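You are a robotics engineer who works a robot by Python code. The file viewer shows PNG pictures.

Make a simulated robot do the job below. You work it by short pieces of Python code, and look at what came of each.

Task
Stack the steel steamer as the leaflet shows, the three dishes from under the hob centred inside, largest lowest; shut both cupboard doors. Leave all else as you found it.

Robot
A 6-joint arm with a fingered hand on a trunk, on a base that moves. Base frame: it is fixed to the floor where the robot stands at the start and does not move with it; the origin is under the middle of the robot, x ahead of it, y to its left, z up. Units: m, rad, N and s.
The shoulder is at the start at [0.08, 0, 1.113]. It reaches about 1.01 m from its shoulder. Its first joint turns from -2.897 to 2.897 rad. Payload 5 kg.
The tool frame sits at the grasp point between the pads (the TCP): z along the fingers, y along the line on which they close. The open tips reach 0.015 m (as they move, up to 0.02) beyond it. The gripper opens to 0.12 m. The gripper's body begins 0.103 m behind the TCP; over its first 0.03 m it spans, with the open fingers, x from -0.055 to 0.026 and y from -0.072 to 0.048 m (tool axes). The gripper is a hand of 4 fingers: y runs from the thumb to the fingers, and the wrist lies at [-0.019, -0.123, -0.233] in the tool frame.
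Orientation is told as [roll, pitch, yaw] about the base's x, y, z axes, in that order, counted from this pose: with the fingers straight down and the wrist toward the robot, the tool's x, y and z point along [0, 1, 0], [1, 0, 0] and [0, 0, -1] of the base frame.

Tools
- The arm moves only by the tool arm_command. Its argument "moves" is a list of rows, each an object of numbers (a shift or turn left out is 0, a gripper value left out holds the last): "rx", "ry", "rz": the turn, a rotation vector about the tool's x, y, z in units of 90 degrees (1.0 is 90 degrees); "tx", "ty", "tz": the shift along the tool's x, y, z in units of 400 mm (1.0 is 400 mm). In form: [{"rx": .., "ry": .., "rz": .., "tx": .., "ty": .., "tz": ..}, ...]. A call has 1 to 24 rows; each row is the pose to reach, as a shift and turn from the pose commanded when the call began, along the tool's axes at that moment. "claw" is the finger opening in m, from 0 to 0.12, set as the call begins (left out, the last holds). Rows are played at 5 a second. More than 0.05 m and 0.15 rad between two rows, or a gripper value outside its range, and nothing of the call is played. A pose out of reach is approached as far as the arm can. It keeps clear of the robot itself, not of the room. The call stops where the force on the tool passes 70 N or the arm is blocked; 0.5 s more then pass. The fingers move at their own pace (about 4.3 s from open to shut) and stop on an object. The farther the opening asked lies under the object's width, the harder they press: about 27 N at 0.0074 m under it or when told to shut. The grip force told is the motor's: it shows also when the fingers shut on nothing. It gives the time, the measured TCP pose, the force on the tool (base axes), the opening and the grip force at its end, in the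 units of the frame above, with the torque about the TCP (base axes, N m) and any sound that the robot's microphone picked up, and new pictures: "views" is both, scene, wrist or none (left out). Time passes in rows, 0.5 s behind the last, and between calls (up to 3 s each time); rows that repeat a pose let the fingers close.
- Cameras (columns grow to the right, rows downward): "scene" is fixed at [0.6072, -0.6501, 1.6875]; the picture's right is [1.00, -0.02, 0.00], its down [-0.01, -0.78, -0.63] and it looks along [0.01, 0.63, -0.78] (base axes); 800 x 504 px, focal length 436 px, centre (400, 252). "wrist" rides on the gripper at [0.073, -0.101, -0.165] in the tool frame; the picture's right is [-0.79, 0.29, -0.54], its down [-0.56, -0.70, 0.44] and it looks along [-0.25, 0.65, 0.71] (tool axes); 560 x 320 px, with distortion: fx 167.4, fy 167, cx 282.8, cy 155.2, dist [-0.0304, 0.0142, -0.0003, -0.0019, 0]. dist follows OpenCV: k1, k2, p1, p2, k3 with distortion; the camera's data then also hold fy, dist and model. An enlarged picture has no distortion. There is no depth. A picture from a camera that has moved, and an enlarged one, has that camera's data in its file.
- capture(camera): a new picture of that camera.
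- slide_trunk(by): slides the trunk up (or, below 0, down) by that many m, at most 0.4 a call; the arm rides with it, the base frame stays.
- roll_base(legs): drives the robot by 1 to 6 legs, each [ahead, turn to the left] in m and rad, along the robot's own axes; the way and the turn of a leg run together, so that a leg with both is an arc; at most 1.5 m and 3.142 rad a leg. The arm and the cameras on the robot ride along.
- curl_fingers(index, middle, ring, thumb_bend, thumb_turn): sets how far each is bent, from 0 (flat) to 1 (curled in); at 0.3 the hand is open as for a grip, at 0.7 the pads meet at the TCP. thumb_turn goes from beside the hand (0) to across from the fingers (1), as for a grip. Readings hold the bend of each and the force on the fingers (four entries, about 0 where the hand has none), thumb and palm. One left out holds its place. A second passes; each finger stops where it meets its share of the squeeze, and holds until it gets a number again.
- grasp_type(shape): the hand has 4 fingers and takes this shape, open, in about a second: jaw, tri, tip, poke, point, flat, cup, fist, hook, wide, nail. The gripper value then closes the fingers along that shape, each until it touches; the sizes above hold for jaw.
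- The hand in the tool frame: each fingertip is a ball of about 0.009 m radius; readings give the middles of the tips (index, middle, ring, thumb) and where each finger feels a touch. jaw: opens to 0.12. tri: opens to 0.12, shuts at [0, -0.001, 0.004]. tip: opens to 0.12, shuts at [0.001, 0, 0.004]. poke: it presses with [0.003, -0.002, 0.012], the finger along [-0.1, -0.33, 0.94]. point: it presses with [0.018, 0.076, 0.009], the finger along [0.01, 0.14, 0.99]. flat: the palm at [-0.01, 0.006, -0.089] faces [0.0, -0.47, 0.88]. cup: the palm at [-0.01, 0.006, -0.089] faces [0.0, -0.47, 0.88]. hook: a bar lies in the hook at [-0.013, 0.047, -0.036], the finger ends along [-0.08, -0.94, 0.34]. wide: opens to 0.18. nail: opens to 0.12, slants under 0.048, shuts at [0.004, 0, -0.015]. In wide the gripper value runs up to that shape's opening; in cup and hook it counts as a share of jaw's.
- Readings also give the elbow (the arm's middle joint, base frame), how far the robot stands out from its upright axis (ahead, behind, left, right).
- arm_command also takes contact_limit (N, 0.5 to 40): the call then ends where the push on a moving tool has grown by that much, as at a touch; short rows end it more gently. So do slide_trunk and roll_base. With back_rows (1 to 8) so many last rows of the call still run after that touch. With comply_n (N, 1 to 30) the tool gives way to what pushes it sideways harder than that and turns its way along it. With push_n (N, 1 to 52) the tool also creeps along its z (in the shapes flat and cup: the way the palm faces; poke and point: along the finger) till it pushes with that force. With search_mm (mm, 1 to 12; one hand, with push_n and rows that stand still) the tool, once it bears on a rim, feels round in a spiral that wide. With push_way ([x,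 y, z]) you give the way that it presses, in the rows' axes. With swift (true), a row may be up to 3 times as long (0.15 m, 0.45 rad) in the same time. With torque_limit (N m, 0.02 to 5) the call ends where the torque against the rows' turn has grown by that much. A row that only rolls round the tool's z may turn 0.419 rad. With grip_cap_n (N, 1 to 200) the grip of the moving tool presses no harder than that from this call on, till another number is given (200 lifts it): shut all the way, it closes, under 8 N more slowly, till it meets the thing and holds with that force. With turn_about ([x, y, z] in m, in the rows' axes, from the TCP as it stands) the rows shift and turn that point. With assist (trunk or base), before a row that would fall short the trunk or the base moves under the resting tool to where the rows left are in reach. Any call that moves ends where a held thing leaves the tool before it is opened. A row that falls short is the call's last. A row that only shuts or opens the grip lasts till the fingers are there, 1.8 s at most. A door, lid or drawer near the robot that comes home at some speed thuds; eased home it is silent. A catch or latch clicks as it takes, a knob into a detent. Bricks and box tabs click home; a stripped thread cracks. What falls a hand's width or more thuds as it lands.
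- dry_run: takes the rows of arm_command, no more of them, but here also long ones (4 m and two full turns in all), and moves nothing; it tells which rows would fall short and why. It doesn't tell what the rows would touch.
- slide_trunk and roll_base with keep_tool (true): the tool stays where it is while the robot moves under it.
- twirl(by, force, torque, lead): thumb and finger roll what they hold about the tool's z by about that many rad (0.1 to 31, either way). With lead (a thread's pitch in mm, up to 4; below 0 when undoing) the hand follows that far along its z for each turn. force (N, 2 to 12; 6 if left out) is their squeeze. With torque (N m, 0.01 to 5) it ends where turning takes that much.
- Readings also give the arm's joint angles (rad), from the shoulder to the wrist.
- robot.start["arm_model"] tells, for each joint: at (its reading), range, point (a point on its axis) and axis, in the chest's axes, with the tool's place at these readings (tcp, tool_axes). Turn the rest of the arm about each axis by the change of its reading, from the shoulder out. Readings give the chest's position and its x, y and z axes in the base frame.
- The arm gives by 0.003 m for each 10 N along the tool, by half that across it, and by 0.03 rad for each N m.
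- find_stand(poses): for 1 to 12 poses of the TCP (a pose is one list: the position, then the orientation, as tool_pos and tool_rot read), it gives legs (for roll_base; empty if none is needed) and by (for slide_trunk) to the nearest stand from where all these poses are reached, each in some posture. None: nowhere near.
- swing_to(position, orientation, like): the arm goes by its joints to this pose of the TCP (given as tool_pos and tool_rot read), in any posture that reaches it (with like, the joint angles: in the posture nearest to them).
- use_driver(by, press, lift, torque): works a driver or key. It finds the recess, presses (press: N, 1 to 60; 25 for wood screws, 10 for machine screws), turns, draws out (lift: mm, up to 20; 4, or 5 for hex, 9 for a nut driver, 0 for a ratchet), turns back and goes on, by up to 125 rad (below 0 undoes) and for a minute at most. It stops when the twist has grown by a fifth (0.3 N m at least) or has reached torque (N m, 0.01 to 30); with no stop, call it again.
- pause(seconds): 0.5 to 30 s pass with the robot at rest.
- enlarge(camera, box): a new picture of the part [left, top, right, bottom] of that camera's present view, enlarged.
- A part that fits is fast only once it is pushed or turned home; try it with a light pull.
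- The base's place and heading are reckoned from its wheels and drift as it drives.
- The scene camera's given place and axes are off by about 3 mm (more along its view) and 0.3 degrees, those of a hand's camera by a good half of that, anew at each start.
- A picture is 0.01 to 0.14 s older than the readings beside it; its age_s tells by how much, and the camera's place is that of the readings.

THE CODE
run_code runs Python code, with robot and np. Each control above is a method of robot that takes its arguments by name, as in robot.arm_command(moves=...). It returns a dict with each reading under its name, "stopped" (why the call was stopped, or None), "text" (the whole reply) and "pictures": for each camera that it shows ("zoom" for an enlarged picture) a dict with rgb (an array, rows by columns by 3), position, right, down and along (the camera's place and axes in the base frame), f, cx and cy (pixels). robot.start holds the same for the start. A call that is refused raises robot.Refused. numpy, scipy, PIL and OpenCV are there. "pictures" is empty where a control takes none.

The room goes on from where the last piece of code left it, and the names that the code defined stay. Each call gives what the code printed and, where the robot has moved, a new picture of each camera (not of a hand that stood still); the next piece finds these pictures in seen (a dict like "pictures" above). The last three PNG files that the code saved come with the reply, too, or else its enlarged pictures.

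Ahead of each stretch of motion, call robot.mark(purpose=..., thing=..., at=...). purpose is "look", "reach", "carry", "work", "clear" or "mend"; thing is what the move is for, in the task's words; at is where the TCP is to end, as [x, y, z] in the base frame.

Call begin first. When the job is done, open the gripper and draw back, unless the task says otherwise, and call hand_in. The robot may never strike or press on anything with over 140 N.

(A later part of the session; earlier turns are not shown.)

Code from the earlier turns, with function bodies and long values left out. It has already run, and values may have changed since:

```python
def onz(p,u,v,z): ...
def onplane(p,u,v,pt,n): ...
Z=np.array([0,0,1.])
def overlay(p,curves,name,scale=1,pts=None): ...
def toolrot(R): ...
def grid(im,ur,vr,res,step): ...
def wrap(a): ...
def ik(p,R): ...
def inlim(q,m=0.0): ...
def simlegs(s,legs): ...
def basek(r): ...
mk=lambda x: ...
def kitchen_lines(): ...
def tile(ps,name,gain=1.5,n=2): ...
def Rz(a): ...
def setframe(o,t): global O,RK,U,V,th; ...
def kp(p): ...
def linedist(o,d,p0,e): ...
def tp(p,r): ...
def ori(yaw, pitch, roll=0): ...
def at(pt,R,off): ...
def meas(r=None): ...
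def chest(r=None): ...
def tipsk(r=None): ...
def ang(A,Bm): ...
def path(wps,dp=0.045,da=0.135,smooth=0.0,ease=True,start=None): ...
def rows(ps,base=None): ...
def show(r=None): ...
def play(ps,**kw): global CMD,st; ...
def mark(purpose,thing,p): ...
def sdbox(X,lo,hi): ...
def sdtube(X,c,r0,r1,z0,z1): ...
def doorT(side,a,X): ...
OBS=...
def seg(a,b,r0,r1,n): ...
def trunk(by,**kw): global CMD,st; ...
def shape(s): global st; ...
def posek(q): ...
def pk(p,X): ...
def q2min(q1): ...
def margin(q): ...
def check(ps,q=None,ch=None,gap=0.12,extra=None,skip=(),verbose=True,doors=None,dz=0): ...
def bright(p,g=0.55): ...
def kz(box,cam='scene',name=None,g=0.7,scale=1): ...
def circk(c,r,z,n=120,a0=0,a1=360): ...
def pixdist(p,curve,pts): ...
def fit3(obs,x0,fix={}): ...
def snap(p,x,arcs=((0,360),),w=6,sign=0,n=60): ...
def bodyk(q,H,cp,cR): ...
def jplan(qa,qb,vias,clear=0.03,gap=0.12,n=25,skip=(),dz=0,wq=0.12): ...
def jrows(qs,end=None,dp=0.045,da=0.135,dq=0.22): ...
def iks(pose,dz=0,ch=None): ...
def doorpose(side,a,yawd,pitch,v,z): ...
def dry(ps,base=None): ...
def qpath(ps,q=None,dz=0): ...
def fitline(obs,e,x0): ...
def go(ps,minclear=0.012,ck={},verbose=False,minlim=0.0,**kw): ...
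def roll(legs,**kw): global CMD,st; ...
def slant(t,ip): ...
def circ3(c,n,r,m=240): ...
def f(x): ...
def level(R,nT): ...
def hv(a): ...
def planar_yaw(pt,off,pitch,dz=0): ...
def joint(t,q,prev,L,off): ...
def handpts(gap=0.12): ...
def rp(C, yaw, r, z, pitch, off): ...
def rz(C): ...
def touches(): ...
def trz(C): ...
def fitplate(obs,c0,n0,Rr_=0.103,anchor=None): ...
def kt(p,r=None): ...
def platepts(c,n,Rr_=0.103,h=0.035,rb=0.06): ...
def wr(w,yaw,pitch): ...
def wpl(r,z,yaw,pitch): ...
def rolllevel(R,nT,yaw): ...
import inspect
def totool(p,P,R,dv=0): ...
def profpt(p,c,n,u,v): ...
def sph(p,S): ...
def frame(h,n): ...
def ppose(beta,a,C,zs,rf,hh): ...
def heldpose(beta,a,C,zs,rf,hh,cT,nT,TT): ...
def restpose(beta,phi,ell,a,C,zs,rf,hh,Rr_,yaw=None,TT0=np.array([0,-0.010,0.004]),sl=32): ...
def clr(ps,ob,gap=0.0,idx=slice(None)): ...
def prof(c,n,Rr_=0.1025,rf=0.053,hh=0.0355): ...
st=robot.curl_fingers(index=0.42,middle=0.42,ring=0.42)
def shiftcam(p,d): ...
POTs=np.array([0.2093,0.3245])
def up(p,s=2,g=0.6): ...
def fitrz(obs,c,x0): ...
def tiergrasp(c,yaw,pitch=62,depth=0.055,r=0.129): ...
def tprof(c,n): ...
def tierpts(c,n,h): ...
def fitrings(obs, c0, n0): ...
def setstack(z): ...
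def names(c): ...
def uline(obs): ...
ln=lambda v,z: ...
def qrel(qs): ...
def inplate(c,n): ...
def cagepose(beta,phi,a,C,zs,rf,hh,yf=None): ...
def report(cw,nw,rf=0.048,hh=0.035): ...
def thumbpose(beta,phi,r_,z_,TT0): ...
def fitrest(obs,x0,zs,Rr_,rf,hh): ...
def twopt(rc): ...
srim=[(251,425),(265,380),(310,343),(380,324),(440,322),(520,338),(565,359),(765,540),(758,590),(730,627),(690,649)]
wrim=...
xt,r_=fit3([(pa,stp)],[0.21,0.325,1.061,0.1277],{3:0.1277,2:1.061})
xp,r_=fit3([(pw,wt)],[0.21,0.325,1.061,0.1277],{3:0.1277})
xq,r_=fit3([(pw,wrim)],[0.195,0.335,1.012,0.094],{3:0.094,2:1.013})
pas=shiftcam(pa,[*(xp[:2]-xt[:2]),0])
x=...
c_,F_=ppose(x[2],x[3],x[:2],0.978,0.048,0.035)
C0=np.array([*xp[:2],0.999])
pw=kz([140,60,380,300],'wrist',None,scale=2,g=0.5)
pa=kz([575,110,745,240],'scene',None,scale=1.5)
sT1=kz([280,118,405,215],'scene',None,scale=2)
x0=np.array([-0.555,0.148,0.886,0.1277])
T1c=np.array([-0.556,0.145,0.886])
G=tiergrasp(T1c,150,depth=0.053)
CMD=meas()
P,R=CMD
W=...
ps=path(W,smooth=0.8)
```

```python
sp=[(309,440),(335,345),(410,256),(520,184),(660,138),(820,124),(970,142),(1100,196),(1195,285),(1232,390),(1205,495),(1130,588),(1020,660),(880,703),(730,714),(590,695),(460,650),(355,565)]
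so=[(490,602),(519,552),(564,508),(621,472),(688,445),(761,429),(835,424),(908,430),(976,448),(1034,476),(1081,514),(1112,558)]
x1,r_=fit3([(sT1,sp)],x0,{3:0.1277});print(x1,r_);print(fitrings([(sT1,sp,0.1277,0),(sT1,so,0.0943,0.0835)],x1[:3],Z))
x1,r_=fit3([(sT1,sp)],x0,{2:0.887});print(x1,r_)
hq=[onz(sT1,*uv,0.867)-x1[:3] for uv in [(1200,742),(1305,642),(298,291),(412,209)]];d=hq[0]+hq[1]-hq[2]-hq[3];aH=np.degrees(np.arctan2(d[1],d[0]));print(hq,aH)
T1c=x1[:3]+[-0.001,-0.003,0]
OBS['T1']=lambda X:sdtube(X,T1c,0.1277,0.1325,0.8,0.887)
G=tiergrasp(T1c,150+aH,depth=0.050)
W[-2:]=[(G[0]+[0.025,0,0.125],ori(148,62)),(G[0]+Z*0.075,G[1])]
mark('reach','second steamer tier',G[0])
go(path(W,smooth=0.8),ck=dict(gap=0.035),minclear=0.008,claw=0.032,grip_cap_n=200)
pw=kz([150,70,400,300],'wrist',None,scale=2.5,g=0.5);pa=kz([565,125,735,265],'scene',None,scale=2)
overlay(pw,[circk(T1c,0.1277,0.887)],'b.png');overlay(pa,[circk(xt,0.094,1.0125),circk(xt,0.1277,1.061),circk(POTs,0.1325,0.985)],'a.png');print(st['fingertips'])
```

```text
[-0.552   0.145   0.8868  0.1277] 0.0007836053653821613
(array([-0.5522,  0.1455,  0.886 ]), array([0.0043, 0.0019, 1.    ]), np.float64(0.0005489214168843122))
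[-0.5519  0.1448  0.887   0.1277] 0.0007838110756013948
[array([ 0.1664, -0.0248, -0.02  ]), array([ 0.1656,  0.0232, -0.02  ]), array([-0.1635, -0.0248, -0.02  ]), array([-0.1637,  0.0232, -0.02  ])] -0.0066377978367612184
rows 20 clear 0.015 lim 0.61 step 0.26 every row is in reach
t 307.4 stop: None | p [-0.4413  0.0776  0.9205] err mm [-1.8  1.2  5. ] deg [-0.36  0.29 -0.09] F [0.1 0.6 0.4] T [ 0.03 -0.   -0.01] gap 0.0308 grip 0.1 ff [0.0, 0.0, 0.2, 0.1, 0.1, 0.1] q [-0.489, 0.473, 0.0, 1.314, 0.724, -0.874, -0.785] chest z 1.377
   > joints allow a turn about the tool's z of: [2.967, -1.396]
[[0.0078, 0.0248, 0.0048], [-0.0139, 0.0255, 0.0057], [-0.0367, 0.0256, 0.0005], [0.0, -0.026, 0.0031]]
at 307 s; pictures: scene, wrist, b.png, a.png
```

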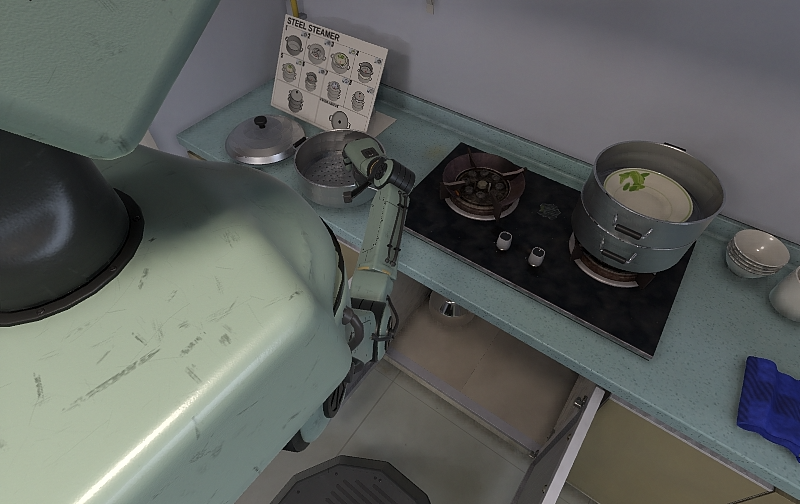

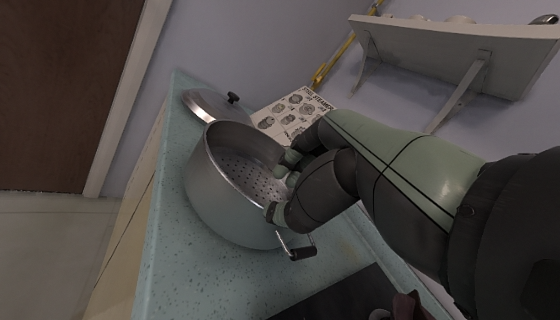

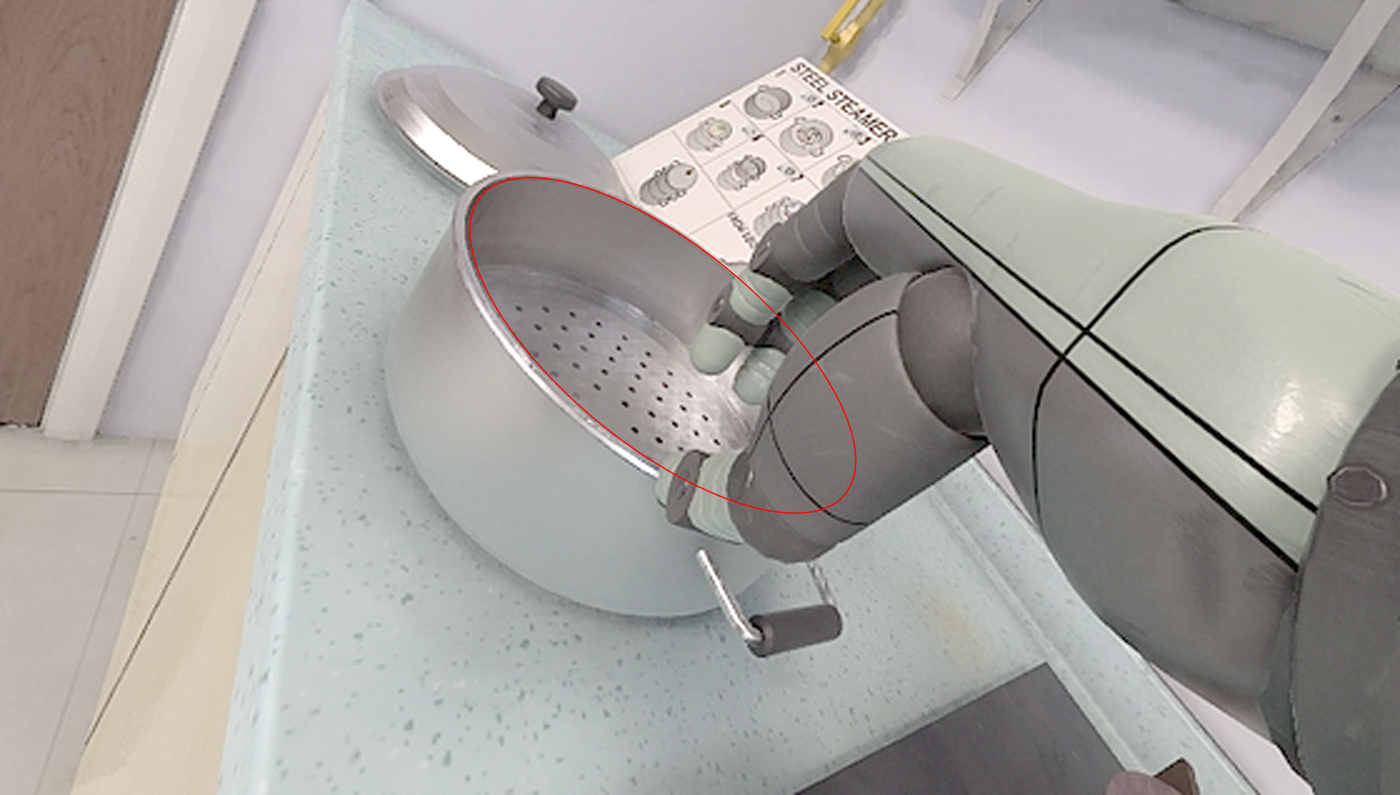

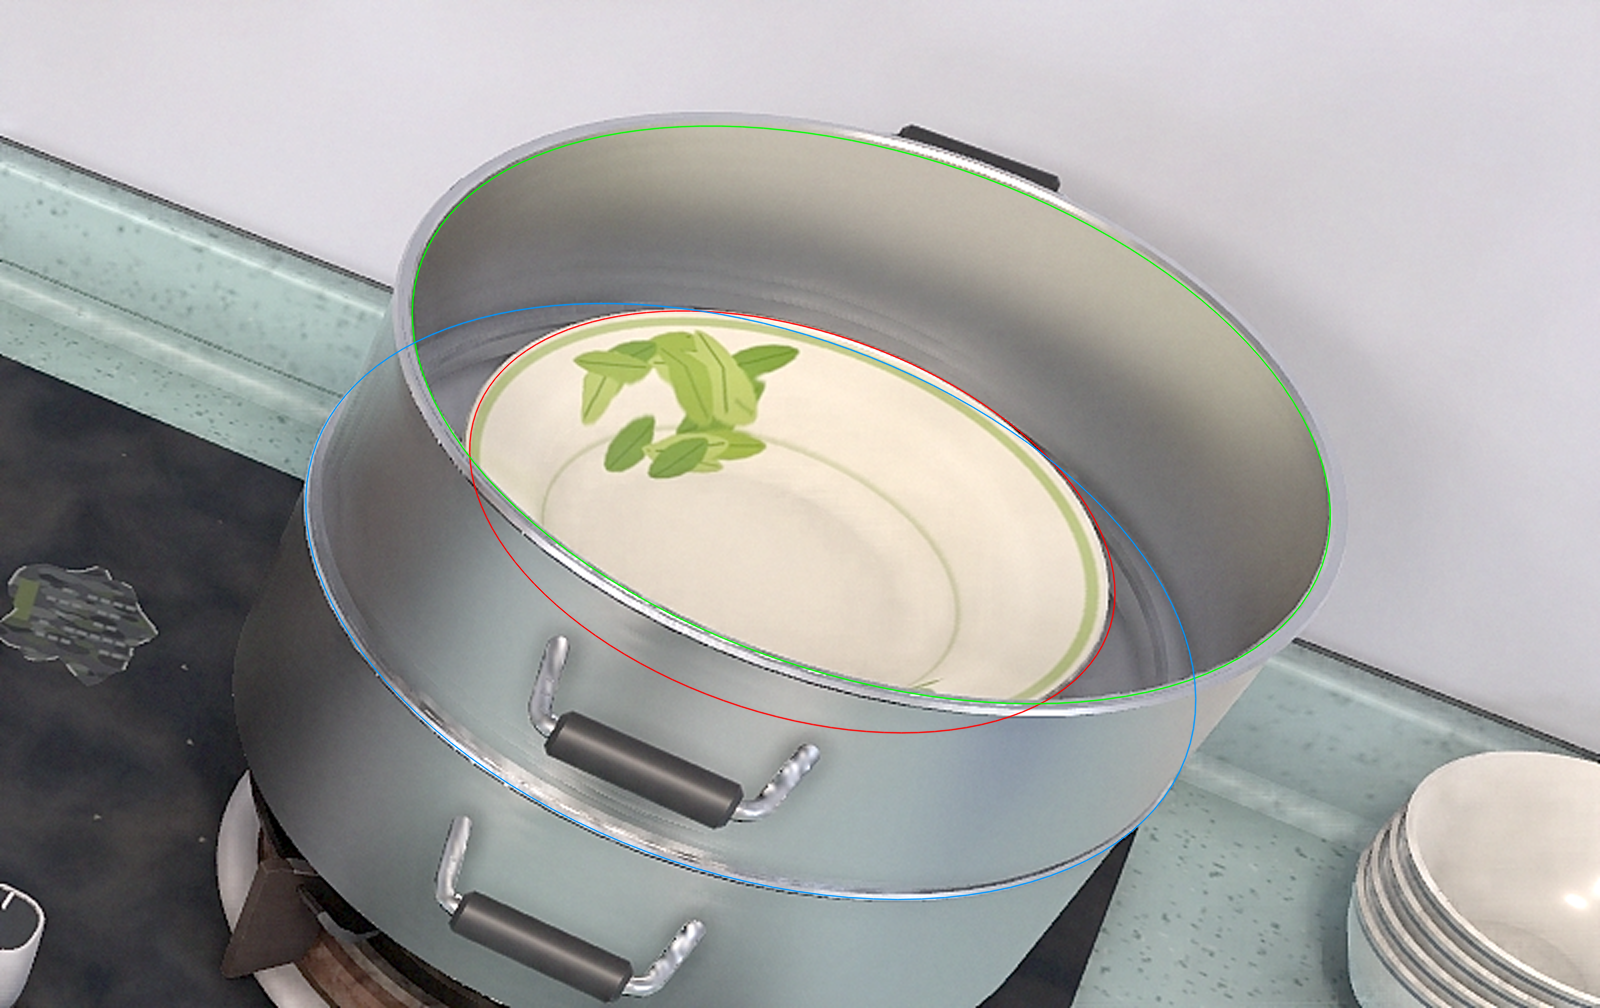

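```python
shf=kz([335,0,560,130],'wrist','a.png',scale=3,g=0.6)
shf2=kz([370,0,480,45],'wrist','c.png',scale=2,g=0.6)
wl=kz([170,70,270,140],'wrist','b.png',scale=2,g=0.6)
```

```text
at 307 s; pictures: a.png, c.png, b.png
```

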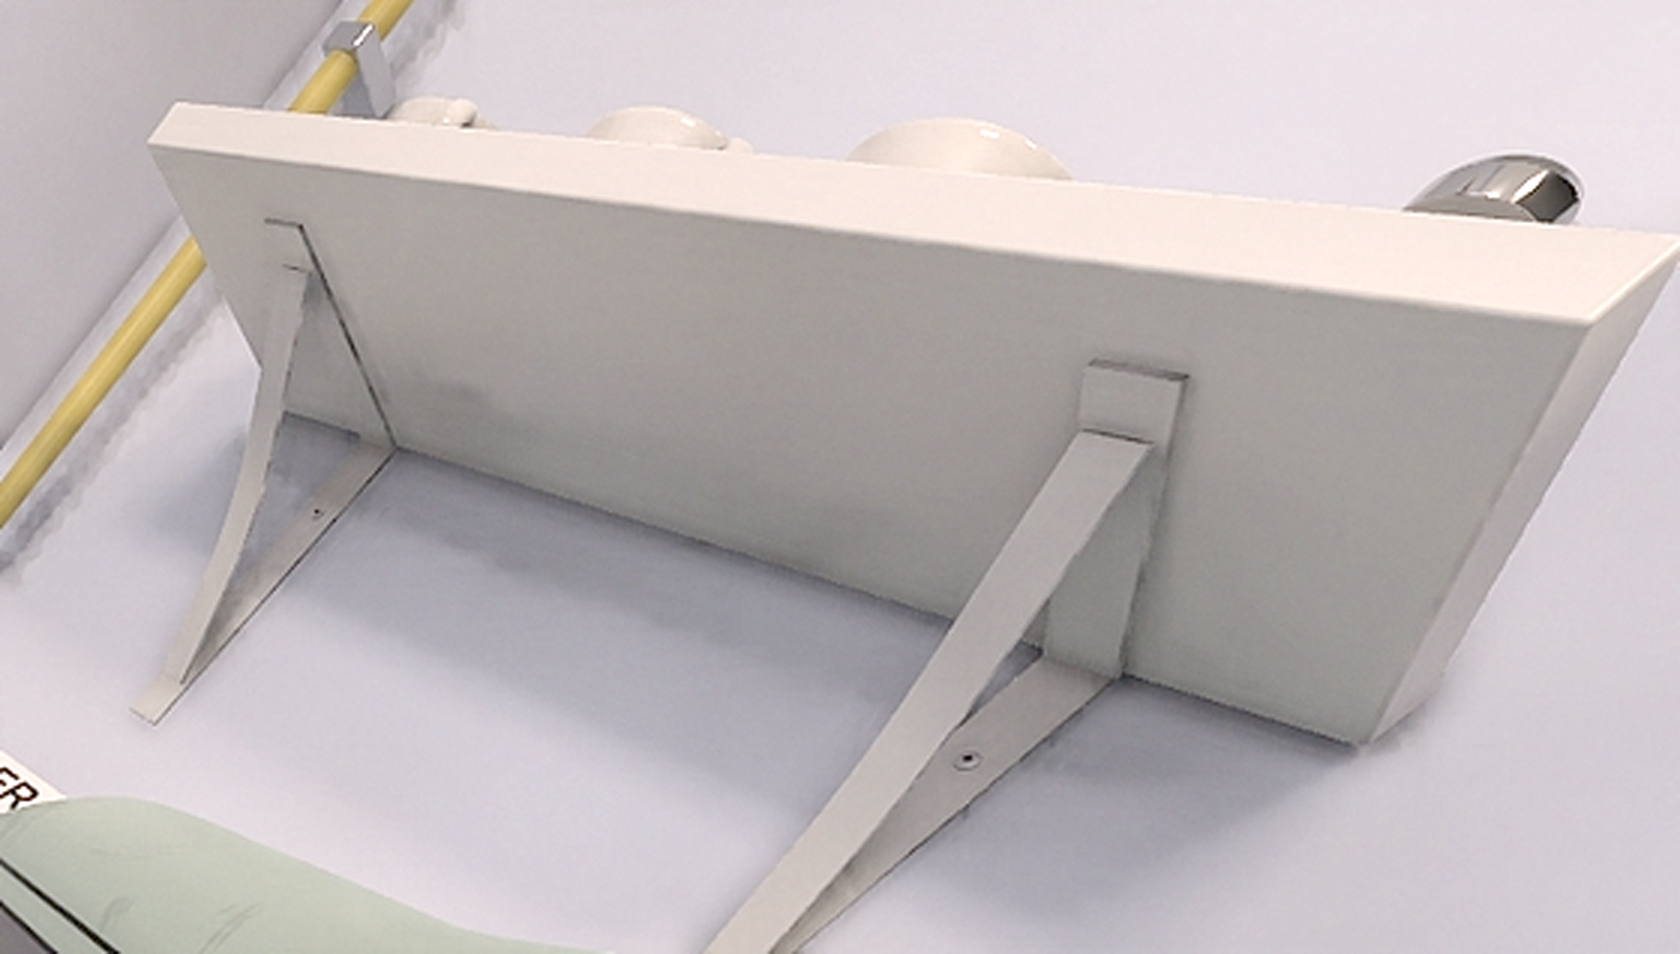

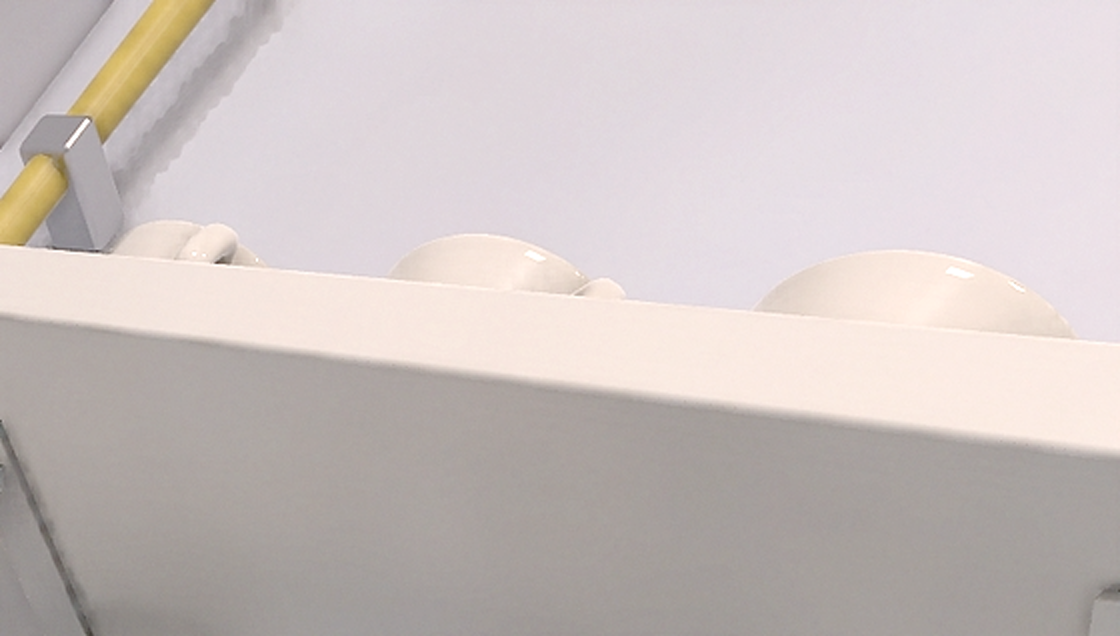

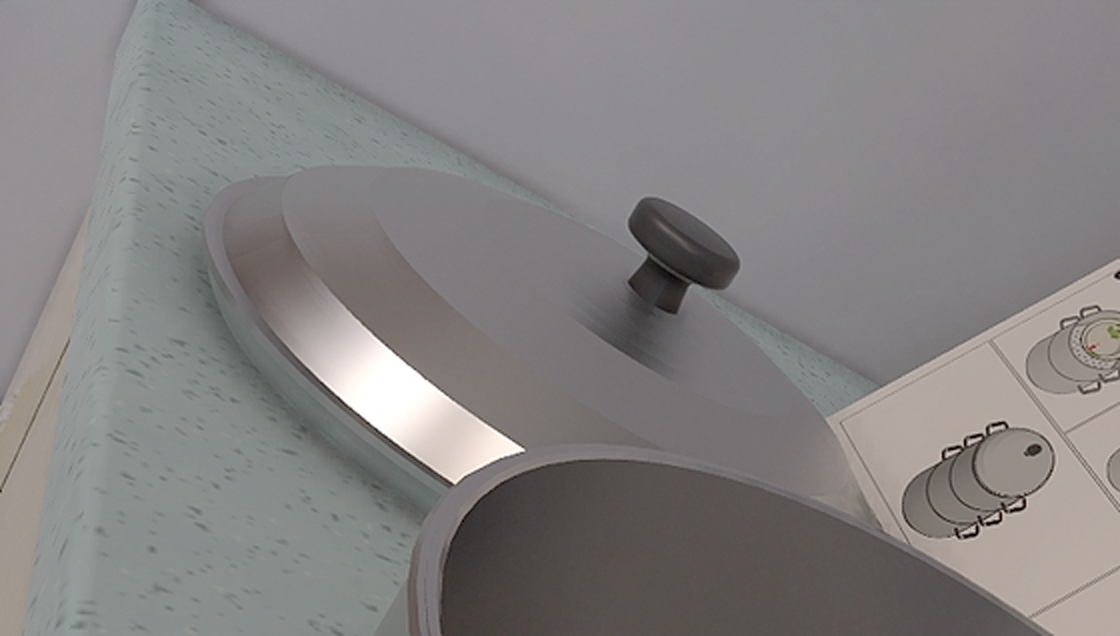

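```python
for uv in [(283,411),(1360,746)]: print(onplane(shf,*uv,np.array([0,0.585,0]),np.array([0,1.,0])))
zs=onplane(shf,1360,746,np.array([0,0.585,0]),np.array([0,1.,0]))[2];print([onz(shf,*uv,zs) for uv in [(148,145),(1590,323)]])
print([onplane(shf,*uv,np.array([0,0.46,0]),np.array([0,1.,0])) for uv in [(846,160),(960,118),(1073,178)]])
go(path([G],dp=0.02),ck=dict(gap=0.031),minclear=0.002)
play([G,G],claw=0)
print(st['fingertips']);rz(T1c);trz(T1c)
P,R=meas();tcT=R.T@(T1c-P);tnT=R.T@Z;thT=R.T@hv(180+aH)
assert st['gripper_force']>20 and st['finger forces'][4]>12
mark('carry','second steamer tier',[0.146,0.206,1.09])
play([(G[0]+Z*z_,G[1]) for z_ in (0.004,0.009,0.016,0.026,0.036,0.042)])
print(st['fingertips']);P,R=meas()
pw=kz([150,70,400,300],'wrist',None,scale=2.5,g=0.5);pa=kz([270,100,410,210],'scene',None,scale=1.5)
overlay(kt(pw),tprof(tcT,tnT),'b.png');overlay(totool(pa,P,R,0.003),tprof(tcT,tnT),'a.png')
```

```text
[-0.9774  0.585   1.3381]
[-0.4639  0.585   1.3388]
[array([-0.9779,  0.3809,  1.3388]), array([-0.4624,  0.3802,  1.3388])]
[array([-0.7051,  0.46  ,  1.4214]), array([-0.6805,  0.46  ,  1.4396]), array([-0.6297,  0.46  ,  1.422 ])]
rows 5 clear 0.004 lim 0.74 step 0.06 every row is in reach
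t 308.9 stop: None | p [-0.4402  0.0755  0.8434] err mm [-0.7 -0.8  2.9] deg [-0.36  0.29 -0.09] F [-0.8 -0.3 -0.1] T [0.01 0.03 0.01] gap 0.0308 grip 0.1 ff [0.1, 0.1, 0.0, 0.0, 0.1, 0.0] q [-0.489, 0.469, 0.0, 1.094, 0.883, -0.717, -1.011] chest z 1.377
   > joints allow a turn about the tool's z of: [2.618, -0.873]
t 311.7 stop: None | p [-0.4395  0.0751  0.8434] err mm [ 0.  -1.2  2.9] deg [-1.08 -0.35  0.12] F [-0.1  0.   0.1] T [-0.31 -0.33  0.01] gap 0.0054 grip 26.7 ff [14.1, 4.3, 2.1, 0.0, 19.3, 0.0] q [-0.49, 0.473, 0.0, 1.098, 0.857, -0.73, -0.984] chest z 1.3779
   > mean force: [-0.22, 0.09, 0.29]
   > touch: [[0.013, 0.0223, -0.0411], [-0.0144, -0.0001, -0.0003], [-0.0365, 0.0041, -0.0028], [0.0007, -0.006, 0.0054]]
   > joints allow a turn about the tool's z of: [2.618, -0.873]
[[0.0076, 0.0067, 0.0034], [-0.0134, 0.0056, 0.0035], [-0.0351, 0.01, 0.0], [0.001, -0.0115, 0.0014]]
tips r,z [[0.1243, 0.8435], [0.1255, 0.8427], [0.1272, 0.8475], [0.1411, 0.8369]] [[0.0076, 0.0067, 0.0034], [-0.0134, 0.0056, 0.0035], [-0.0351, 0.01, 0.0], [0.001, -0.0115, 0.0014]]
touch r,z [(0.1311, 0.8903), (0.1324, 0.8434), (0.1338, 0.8473), (0.1344, 0.8359)]
t 313.4 stop: None | p [-0.4392  0.0765  0.8836] err mm [0.3 0.2 1.1] deg [-0.76 -0.    0.07] F [ 0.9 -0.7 -3.5] T [-0.26 -0.42  0.  ] gap 0.004 grip 26.7 ff [16.3, 5.7, 2.3, 0.0, 23.3, 0.0] q [-0.487, 0.466, 0.0, 1.227, 0.777, -0.808, -0.869] chest z 1.378
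   > touch: [[0.0121, 0.0229, -0.0409], [-0.0153, -0.0007, 0.0004], [-0.038, 0.0043, -0.003], [0.0003, -0.0059, 0.0058]]
   > joints allow a turn about the tool's z of: [2.793, -1.222]
[[0.0075, 0.0076, 0.0029], [-0.0145, 0.0061, 0.003], [-0.0364, 0.01, 0.0006], [-0.0004, -0.0119, 0.0032]]
at 313 s; pictures: scene, wrist, b.png, a.png
```

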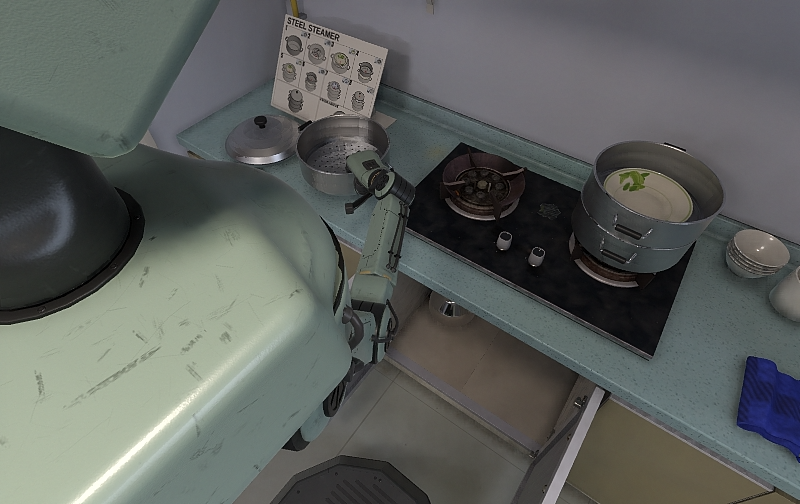

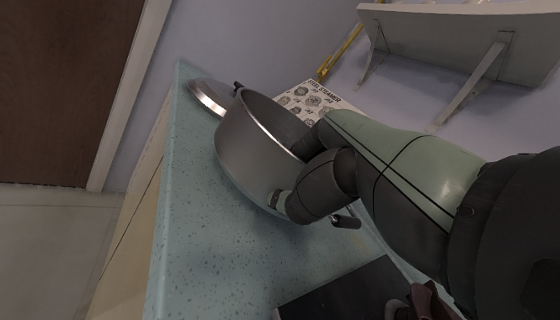

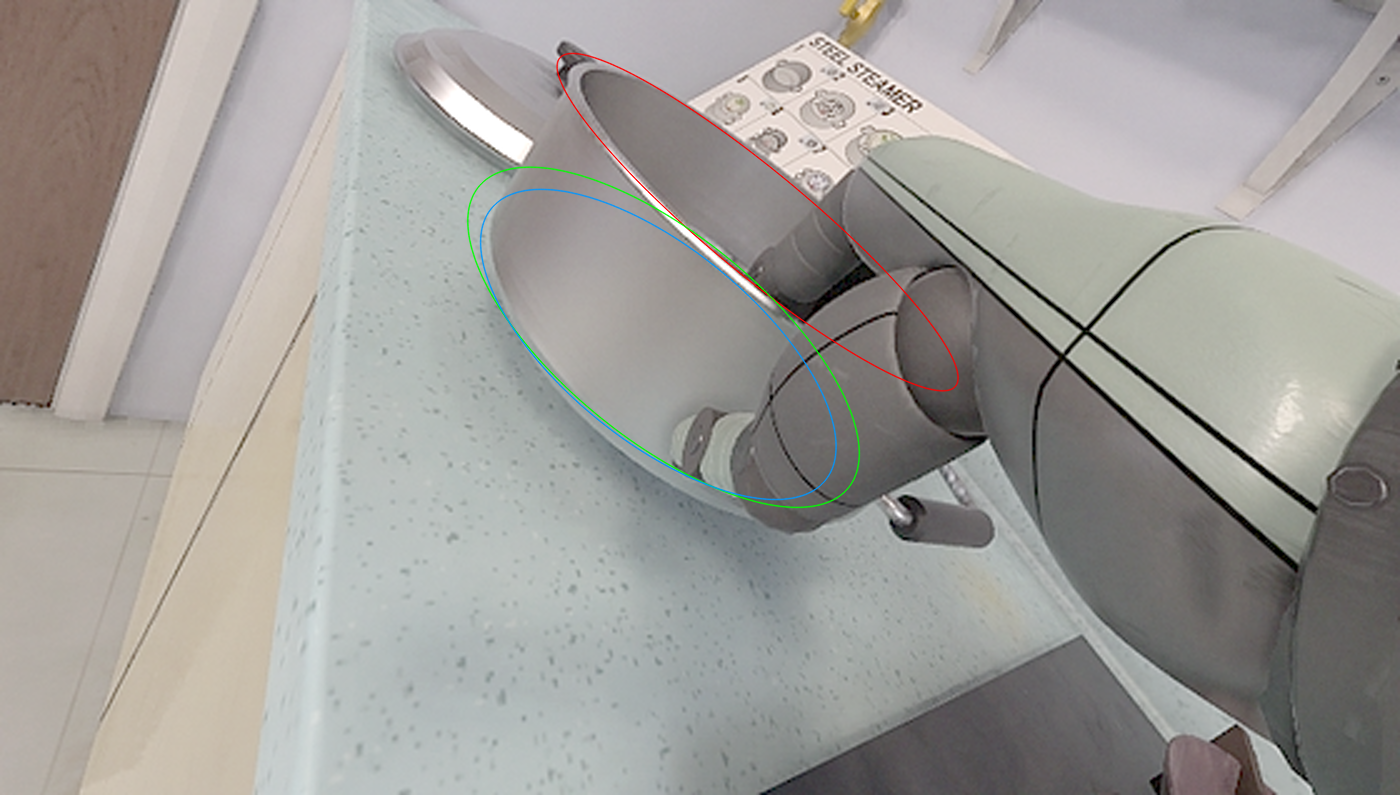

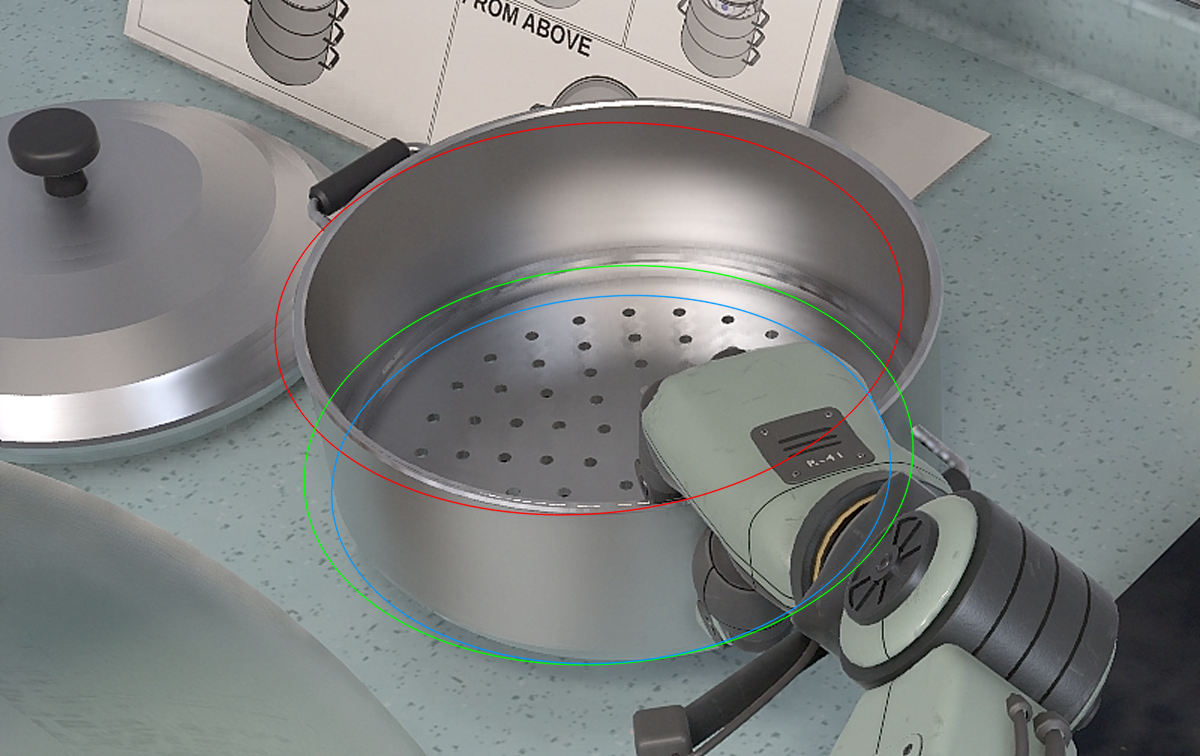

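```python
Sk=kp(seen['scene']);lf=[onz(Sk,*uv,0.802) for uv in [(270,105),(367,136),(396,119)]];print(lf)
OBS['leaf']=lambda X:sdbox(X,[lf[0][0]-0.01,min(lf[0][1],lf[1][1])-0.005,0.8],[max(lf[1][0],lf[2][0])+0.01,0.56,1.13])
OBS['shelf']=lambda X:sdbox(X,[-0.98,0.378,1.2],[-0.46,0.6,1.46])
OBS['lid']=lambda X:np.minimum(sdtube(X,(-0.888,0.148),-1,0.134,0.8,0.84),sdtube(X,(-0.888,0.148),-1,0.025,0.8,0.885))
OBS.pop('T1')
sp=[(305,320),(325,252),(390,183),(490,127),(610,106),(740,117),(850,167),(915,235),(931,300),(915,362),(888,400),(325,385),(390,452),(490,496),(600,506)]
so=[(421,453),(433,418),(458,386),(490,358),(532,336),(579,321),(628,313),(679,312),(728,320),(771,335)]
wp=[(581,84),(592,70),(630,78),(700,119),(790,188),(592,116),(635,175),(690,229),(750,279),(795,315)]
pas=shiftcam(pa,[-0.001,-0.003,0])
cw,nw,r_=fitrings([(pas,sp,0.1277,0),(pas,so,0.0943,0.0835),(pw,wp,0.1277,0)],P+R@tcT,R@tnT);print(cw,nw,r_)
hq=[onplane(pas,*uv,cw-nw*0.02,nw)-cw for uv in [(320,201),(401,150)]];d=hq[0]+hq[1];print(np.degrees(np.arctan2(d[1],d[0])))
tcT=R.T@(cw-P);tnT=R.T@nw;thT=R.T@frame(d,nw)[:,0];TP=tierpts(tcT,tnT,thT)
TC=np.array([0.2093,0.3222]);Rp=frame(hv(89.5),Z)@frame(thT,tnT).T
over=at([*TC,1.061+0.076+0.026],Rp,tcT);z_=Rp[:,2];print('yaw %.1f pitch %.1f'%(np.degrees(np.arctan2(z_[1],z_[0])),np.degrees(-np.arcsin(z_[2]))),Rp[2,0])
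CMD=meas()
def tp(c,a): return at(c,frame(hv(a),Z)@frame(thT,tnT).T,tcT)
ps=path([tp([-0.49,0.155,1.03],168),tp([-0.28,0.21,1.16],138),tp([-0.08,0.27,1.195],110),tp([0.15,0.318,1.19],91),over],dp=0.036,da=0.09,smooth=1.0)
go(ps,ck=dict(gap=0.003,extra=TP),minclear=0.010)
P,R=meas();print(st['fingertips'])
pw=kz([170,70,370,270],'wrist',None,scale=2.5,g=0.5);pa=kz([575,92,775,250],'scene',None,scale=2);pas=shiftcam(pa,[-0.0015,-0.005,0])
overlay(pw,tprof(P+R@tcT,R@tnT)[:1],'b.png');overlay(pas,tprof(P+R@tcT,R@tnT)[:1],'a.png')
```

```text
[array([-1.0256,  0.2966,  0.802 ]), array([-0.6258,  0.3558,  0.802 ]), array([-0.6042,  0.4915,  0.802 ])]
[-0.5445  0.1525  0.9323] [ 0.0129 -0.0129  0.9998] 0.001159476411449913
174.7394396756592
yaw 66.6 pitch 63.4 0.01627978016212726
rows 23 clear 0.014 lim 0.48 step 0.14 every row is in reach
t 318.8 stop: None | p [0.141  0.2084 1.1174] err mm [-0.6 -2.   0.8] deg [ 0.25  0.44 -0.07] F [ 0.3 -0.2 -3.7] T [-0.42  0.28 -0.04] gap 0.0024 grip 26.5 ff [15.9, 4.5, 3.5, 0.1, 22.9, 0.0] q [0.093, 0.583, 0.0, 1.77, -0.286, -1.272, 0.253] chest z 1.3774
   > touch: [[0.0138, 0.0212, -0.0411], [-0.0134, -0.0018, -0.0004], [-0.0367, 0.0033, -0.0025], [-0.0002, -0.0062, 0.0062]]
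   > joints allow a turn about the tool's z of: [1.745, -3.316]
[[0.0078, 0.0065, 0.0046], [-0.0136, 0.0056, 0.0027], [-0.0355, 0.0075, -0.0009], [-0.0004, -0.0119, 0.0032]]
at 319 s; pictures: scene, wrist, b.png, a.png
```

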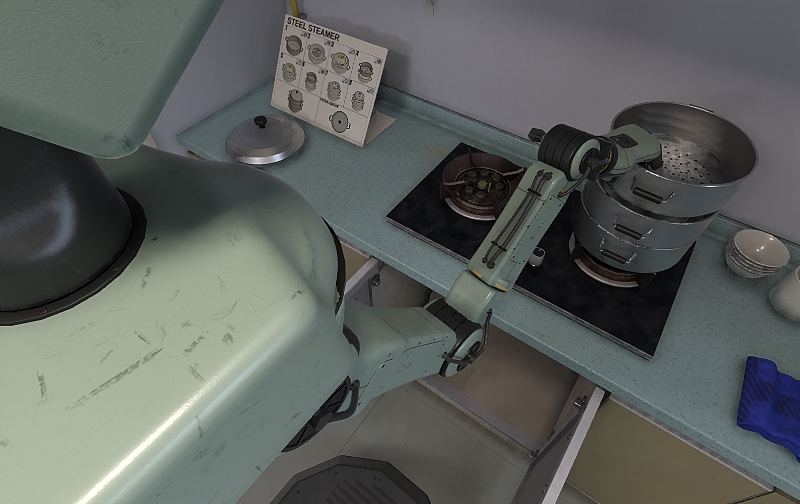

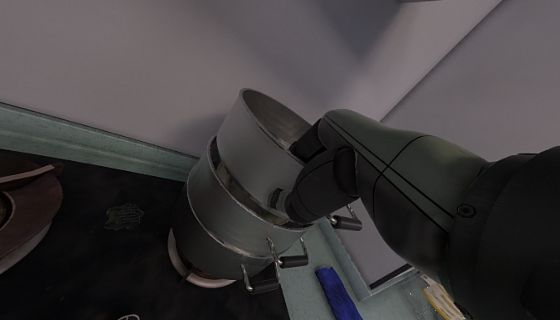

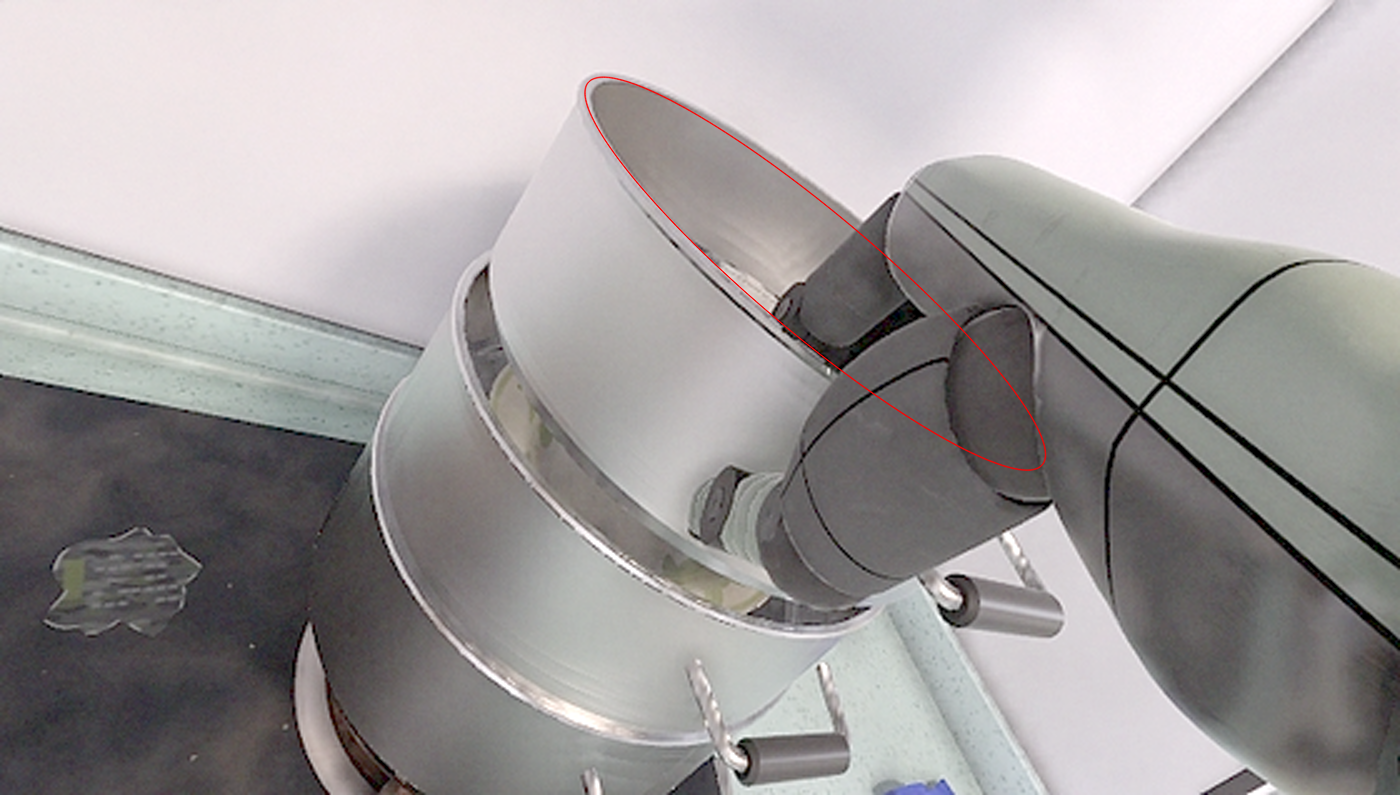

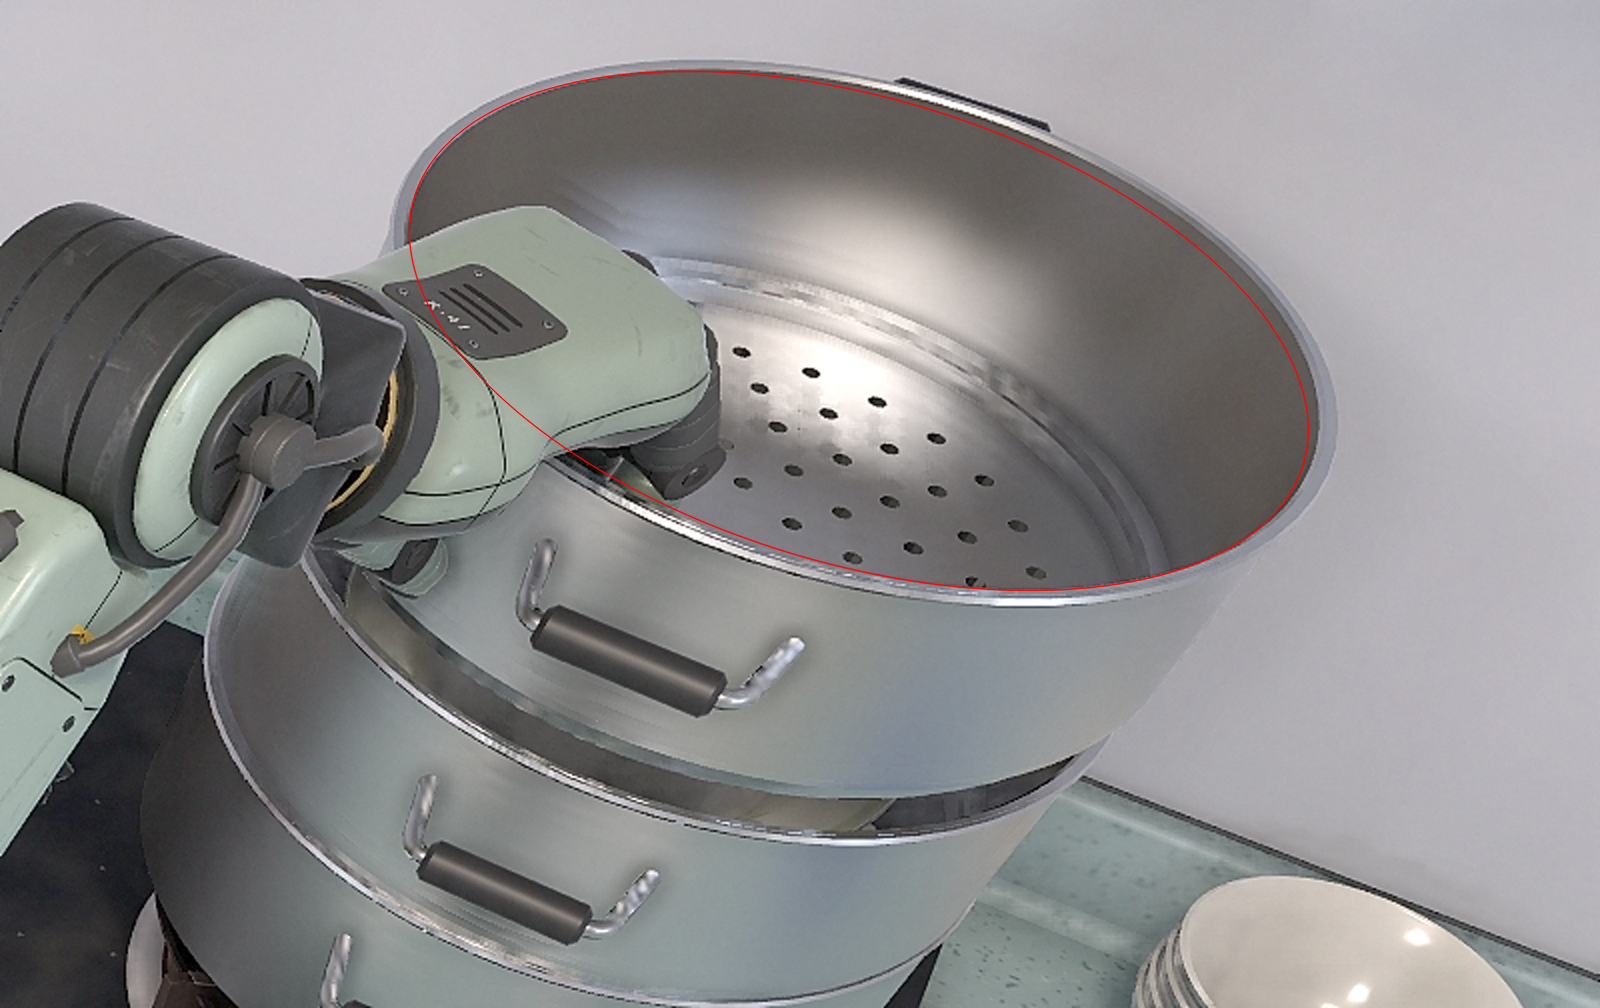

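```python
sp=[(408,235),(420,178),(475,122),(580,82),(700,69),(850,84),(1000,127),(1140,195),(1250,280),(1308,365),(1318,425),(1295,500),(1230,555),(1130,587),(1000,593),(850,572),(700,528),(560,456)]
so=[(741,352),(810,373),(877,402),(936,438),(984,480),(1018,526),(1036,572)]
wp=[(591,95),(606,81),(650,92),(720,129),(800,181),(860,227),(600,132),(640,190),(700,254),(760,308),(835,368)]
print('scene',fitrings([(pa,sp,0.1277,0),(pa,so,0.0943,0.0835)],P+R@tcT,R@tnT),xt)
cw,nw,r_=fitrings([(pas,sp,0.1277,0),(pas,so,0.0943,0.0835),(pw,wp,0.1277,0)],P+R@tcT,R@tnT);print('both',cw,nw,r_,'bottom',cw-nw*0.086)
wpot=[(489,264),(468,292),(464,335),(485,400),(530,472),(600,541),(700,600),(790,626),(840,623)]
print('lower tier in wrist',fit3([(pw,wpot)],[*TC,1.061,0.1277],{3:0.1277}))
hq=[onplane(pas,*uv,cw-nw*0.02,nw)-cw for uv in [(543,627),(714,694)]];d=-(hq[0]+hq[1]);print(np.degrees(np.arctan2(d[1],d[0])))
hq=[onz(pa,*uv,1.041)-xt[:3] for uv in [(428,862),(581,924)]];d2=-(hq[0]+hq[1]);print('lower',np.degrees(np.arctan2(d2[1],d2[0])))
```

```text
scene (array([0.2113, 0.3168, 1.1685]), array([-0.0065, -0.0145,  0.9999]), np.float64(0.00033072394202666143)) [0.2111 0.3279 1.061  0.1277]
both [0.2105 0.3171 1.1651] [-0.0062 -0.0147  0.9999] 0.000733364720853659 bottom [0.2111 0.3184 1.0792]
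lower tier in wrist (array([0.2118, 0.3245, 1.0592, 0.1277]), np.float64(0.00037200048827186905))
87.1101967391185
lower 88.86604966483715
at 319 s; pictures: none, as the robot has not moved
```

```python
tcT=R.T@(cw-P);tnT=R.T@nw;thT=R.T@frame(d,nw)[:,0]
TC=np.array([0.2103,0.3238]);Rp=frame(hv(89.5),Z)@frame(thT,tnT).T
seat=at([*TC,1.061+0.076],Rp,tcT)
CMD=meas();a_=(seat[0]+Z*0.017,Rp);ps=path([a_],dp=0.005,da=0.03)+path([(seat[0]-Z*0.004,Rp)],dp=0.003,start=a_,ease=False)
go(ps,ck=dict(gap=0.003),minclear=0.004,contact_limit=5)
P,R=meas();print(st['fingertips'],P+R@tcT,R@tnT)
pw=kz([170,70,370,270],'wrist',None,scale=2.5,g=0.5);pa=kz([575,92,775,250],'scene',None,scale=2)
overlay(pw,[circk(TC,0.1277,1.137)],'b.png');overlay(pa,[circk(xt,0.1277,1.137)],'a.png')
```

```text
rows 12 clear 0.009 lim 0.74 step 0.02 every row is in reach
t 321.7 stop: stopped in row 12: the force on the tool changed by as much as was asked; the commanded pose now lies on the row's line, as far along as the tool got | p [0.1468 0.2117 1.0949] err mm [1.6 0.1 7.6] deg [ 0.05 -0.3  -0.29] F [-0.1  0.7 -2.3] T [-0.45  0.26  0.05] gap 0.0026 grip 27.1 ff [16.6, 5.0, 3.8, 0.0, 23.4, 0.0] q [0.115, 0.562, 0.0, 1.737, -0.232, -1.222, 0.216] chest z 1.3774
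   > touch: [[0.014, 0.0221, -0.0415], [-0.0139, -0.0009, 0.0], [-0.0383, 0.003, -0.0034], [-0.0002, -0.0057, 0.0052]]
   > joints allow a turn about the tool's z of: [2.618, -2.967]
   > stopped in row 12: the force on the tool changed by as much as was asked; the commanded pose now lies on the row's line, as far along as the tool got
[[0.0078, 0.0065, 0.0046], [-0.0136, 0.0056, 0.0027], [-0.0363, 0.009, -0.0002], [-0.0004, -0.0119, 0.0032]] [0.2122 0.3235 1.1411] [-0.0053 -0.0009  1.    ]
at 322 s; pictures: scene, wrist, b.png, a.png
```

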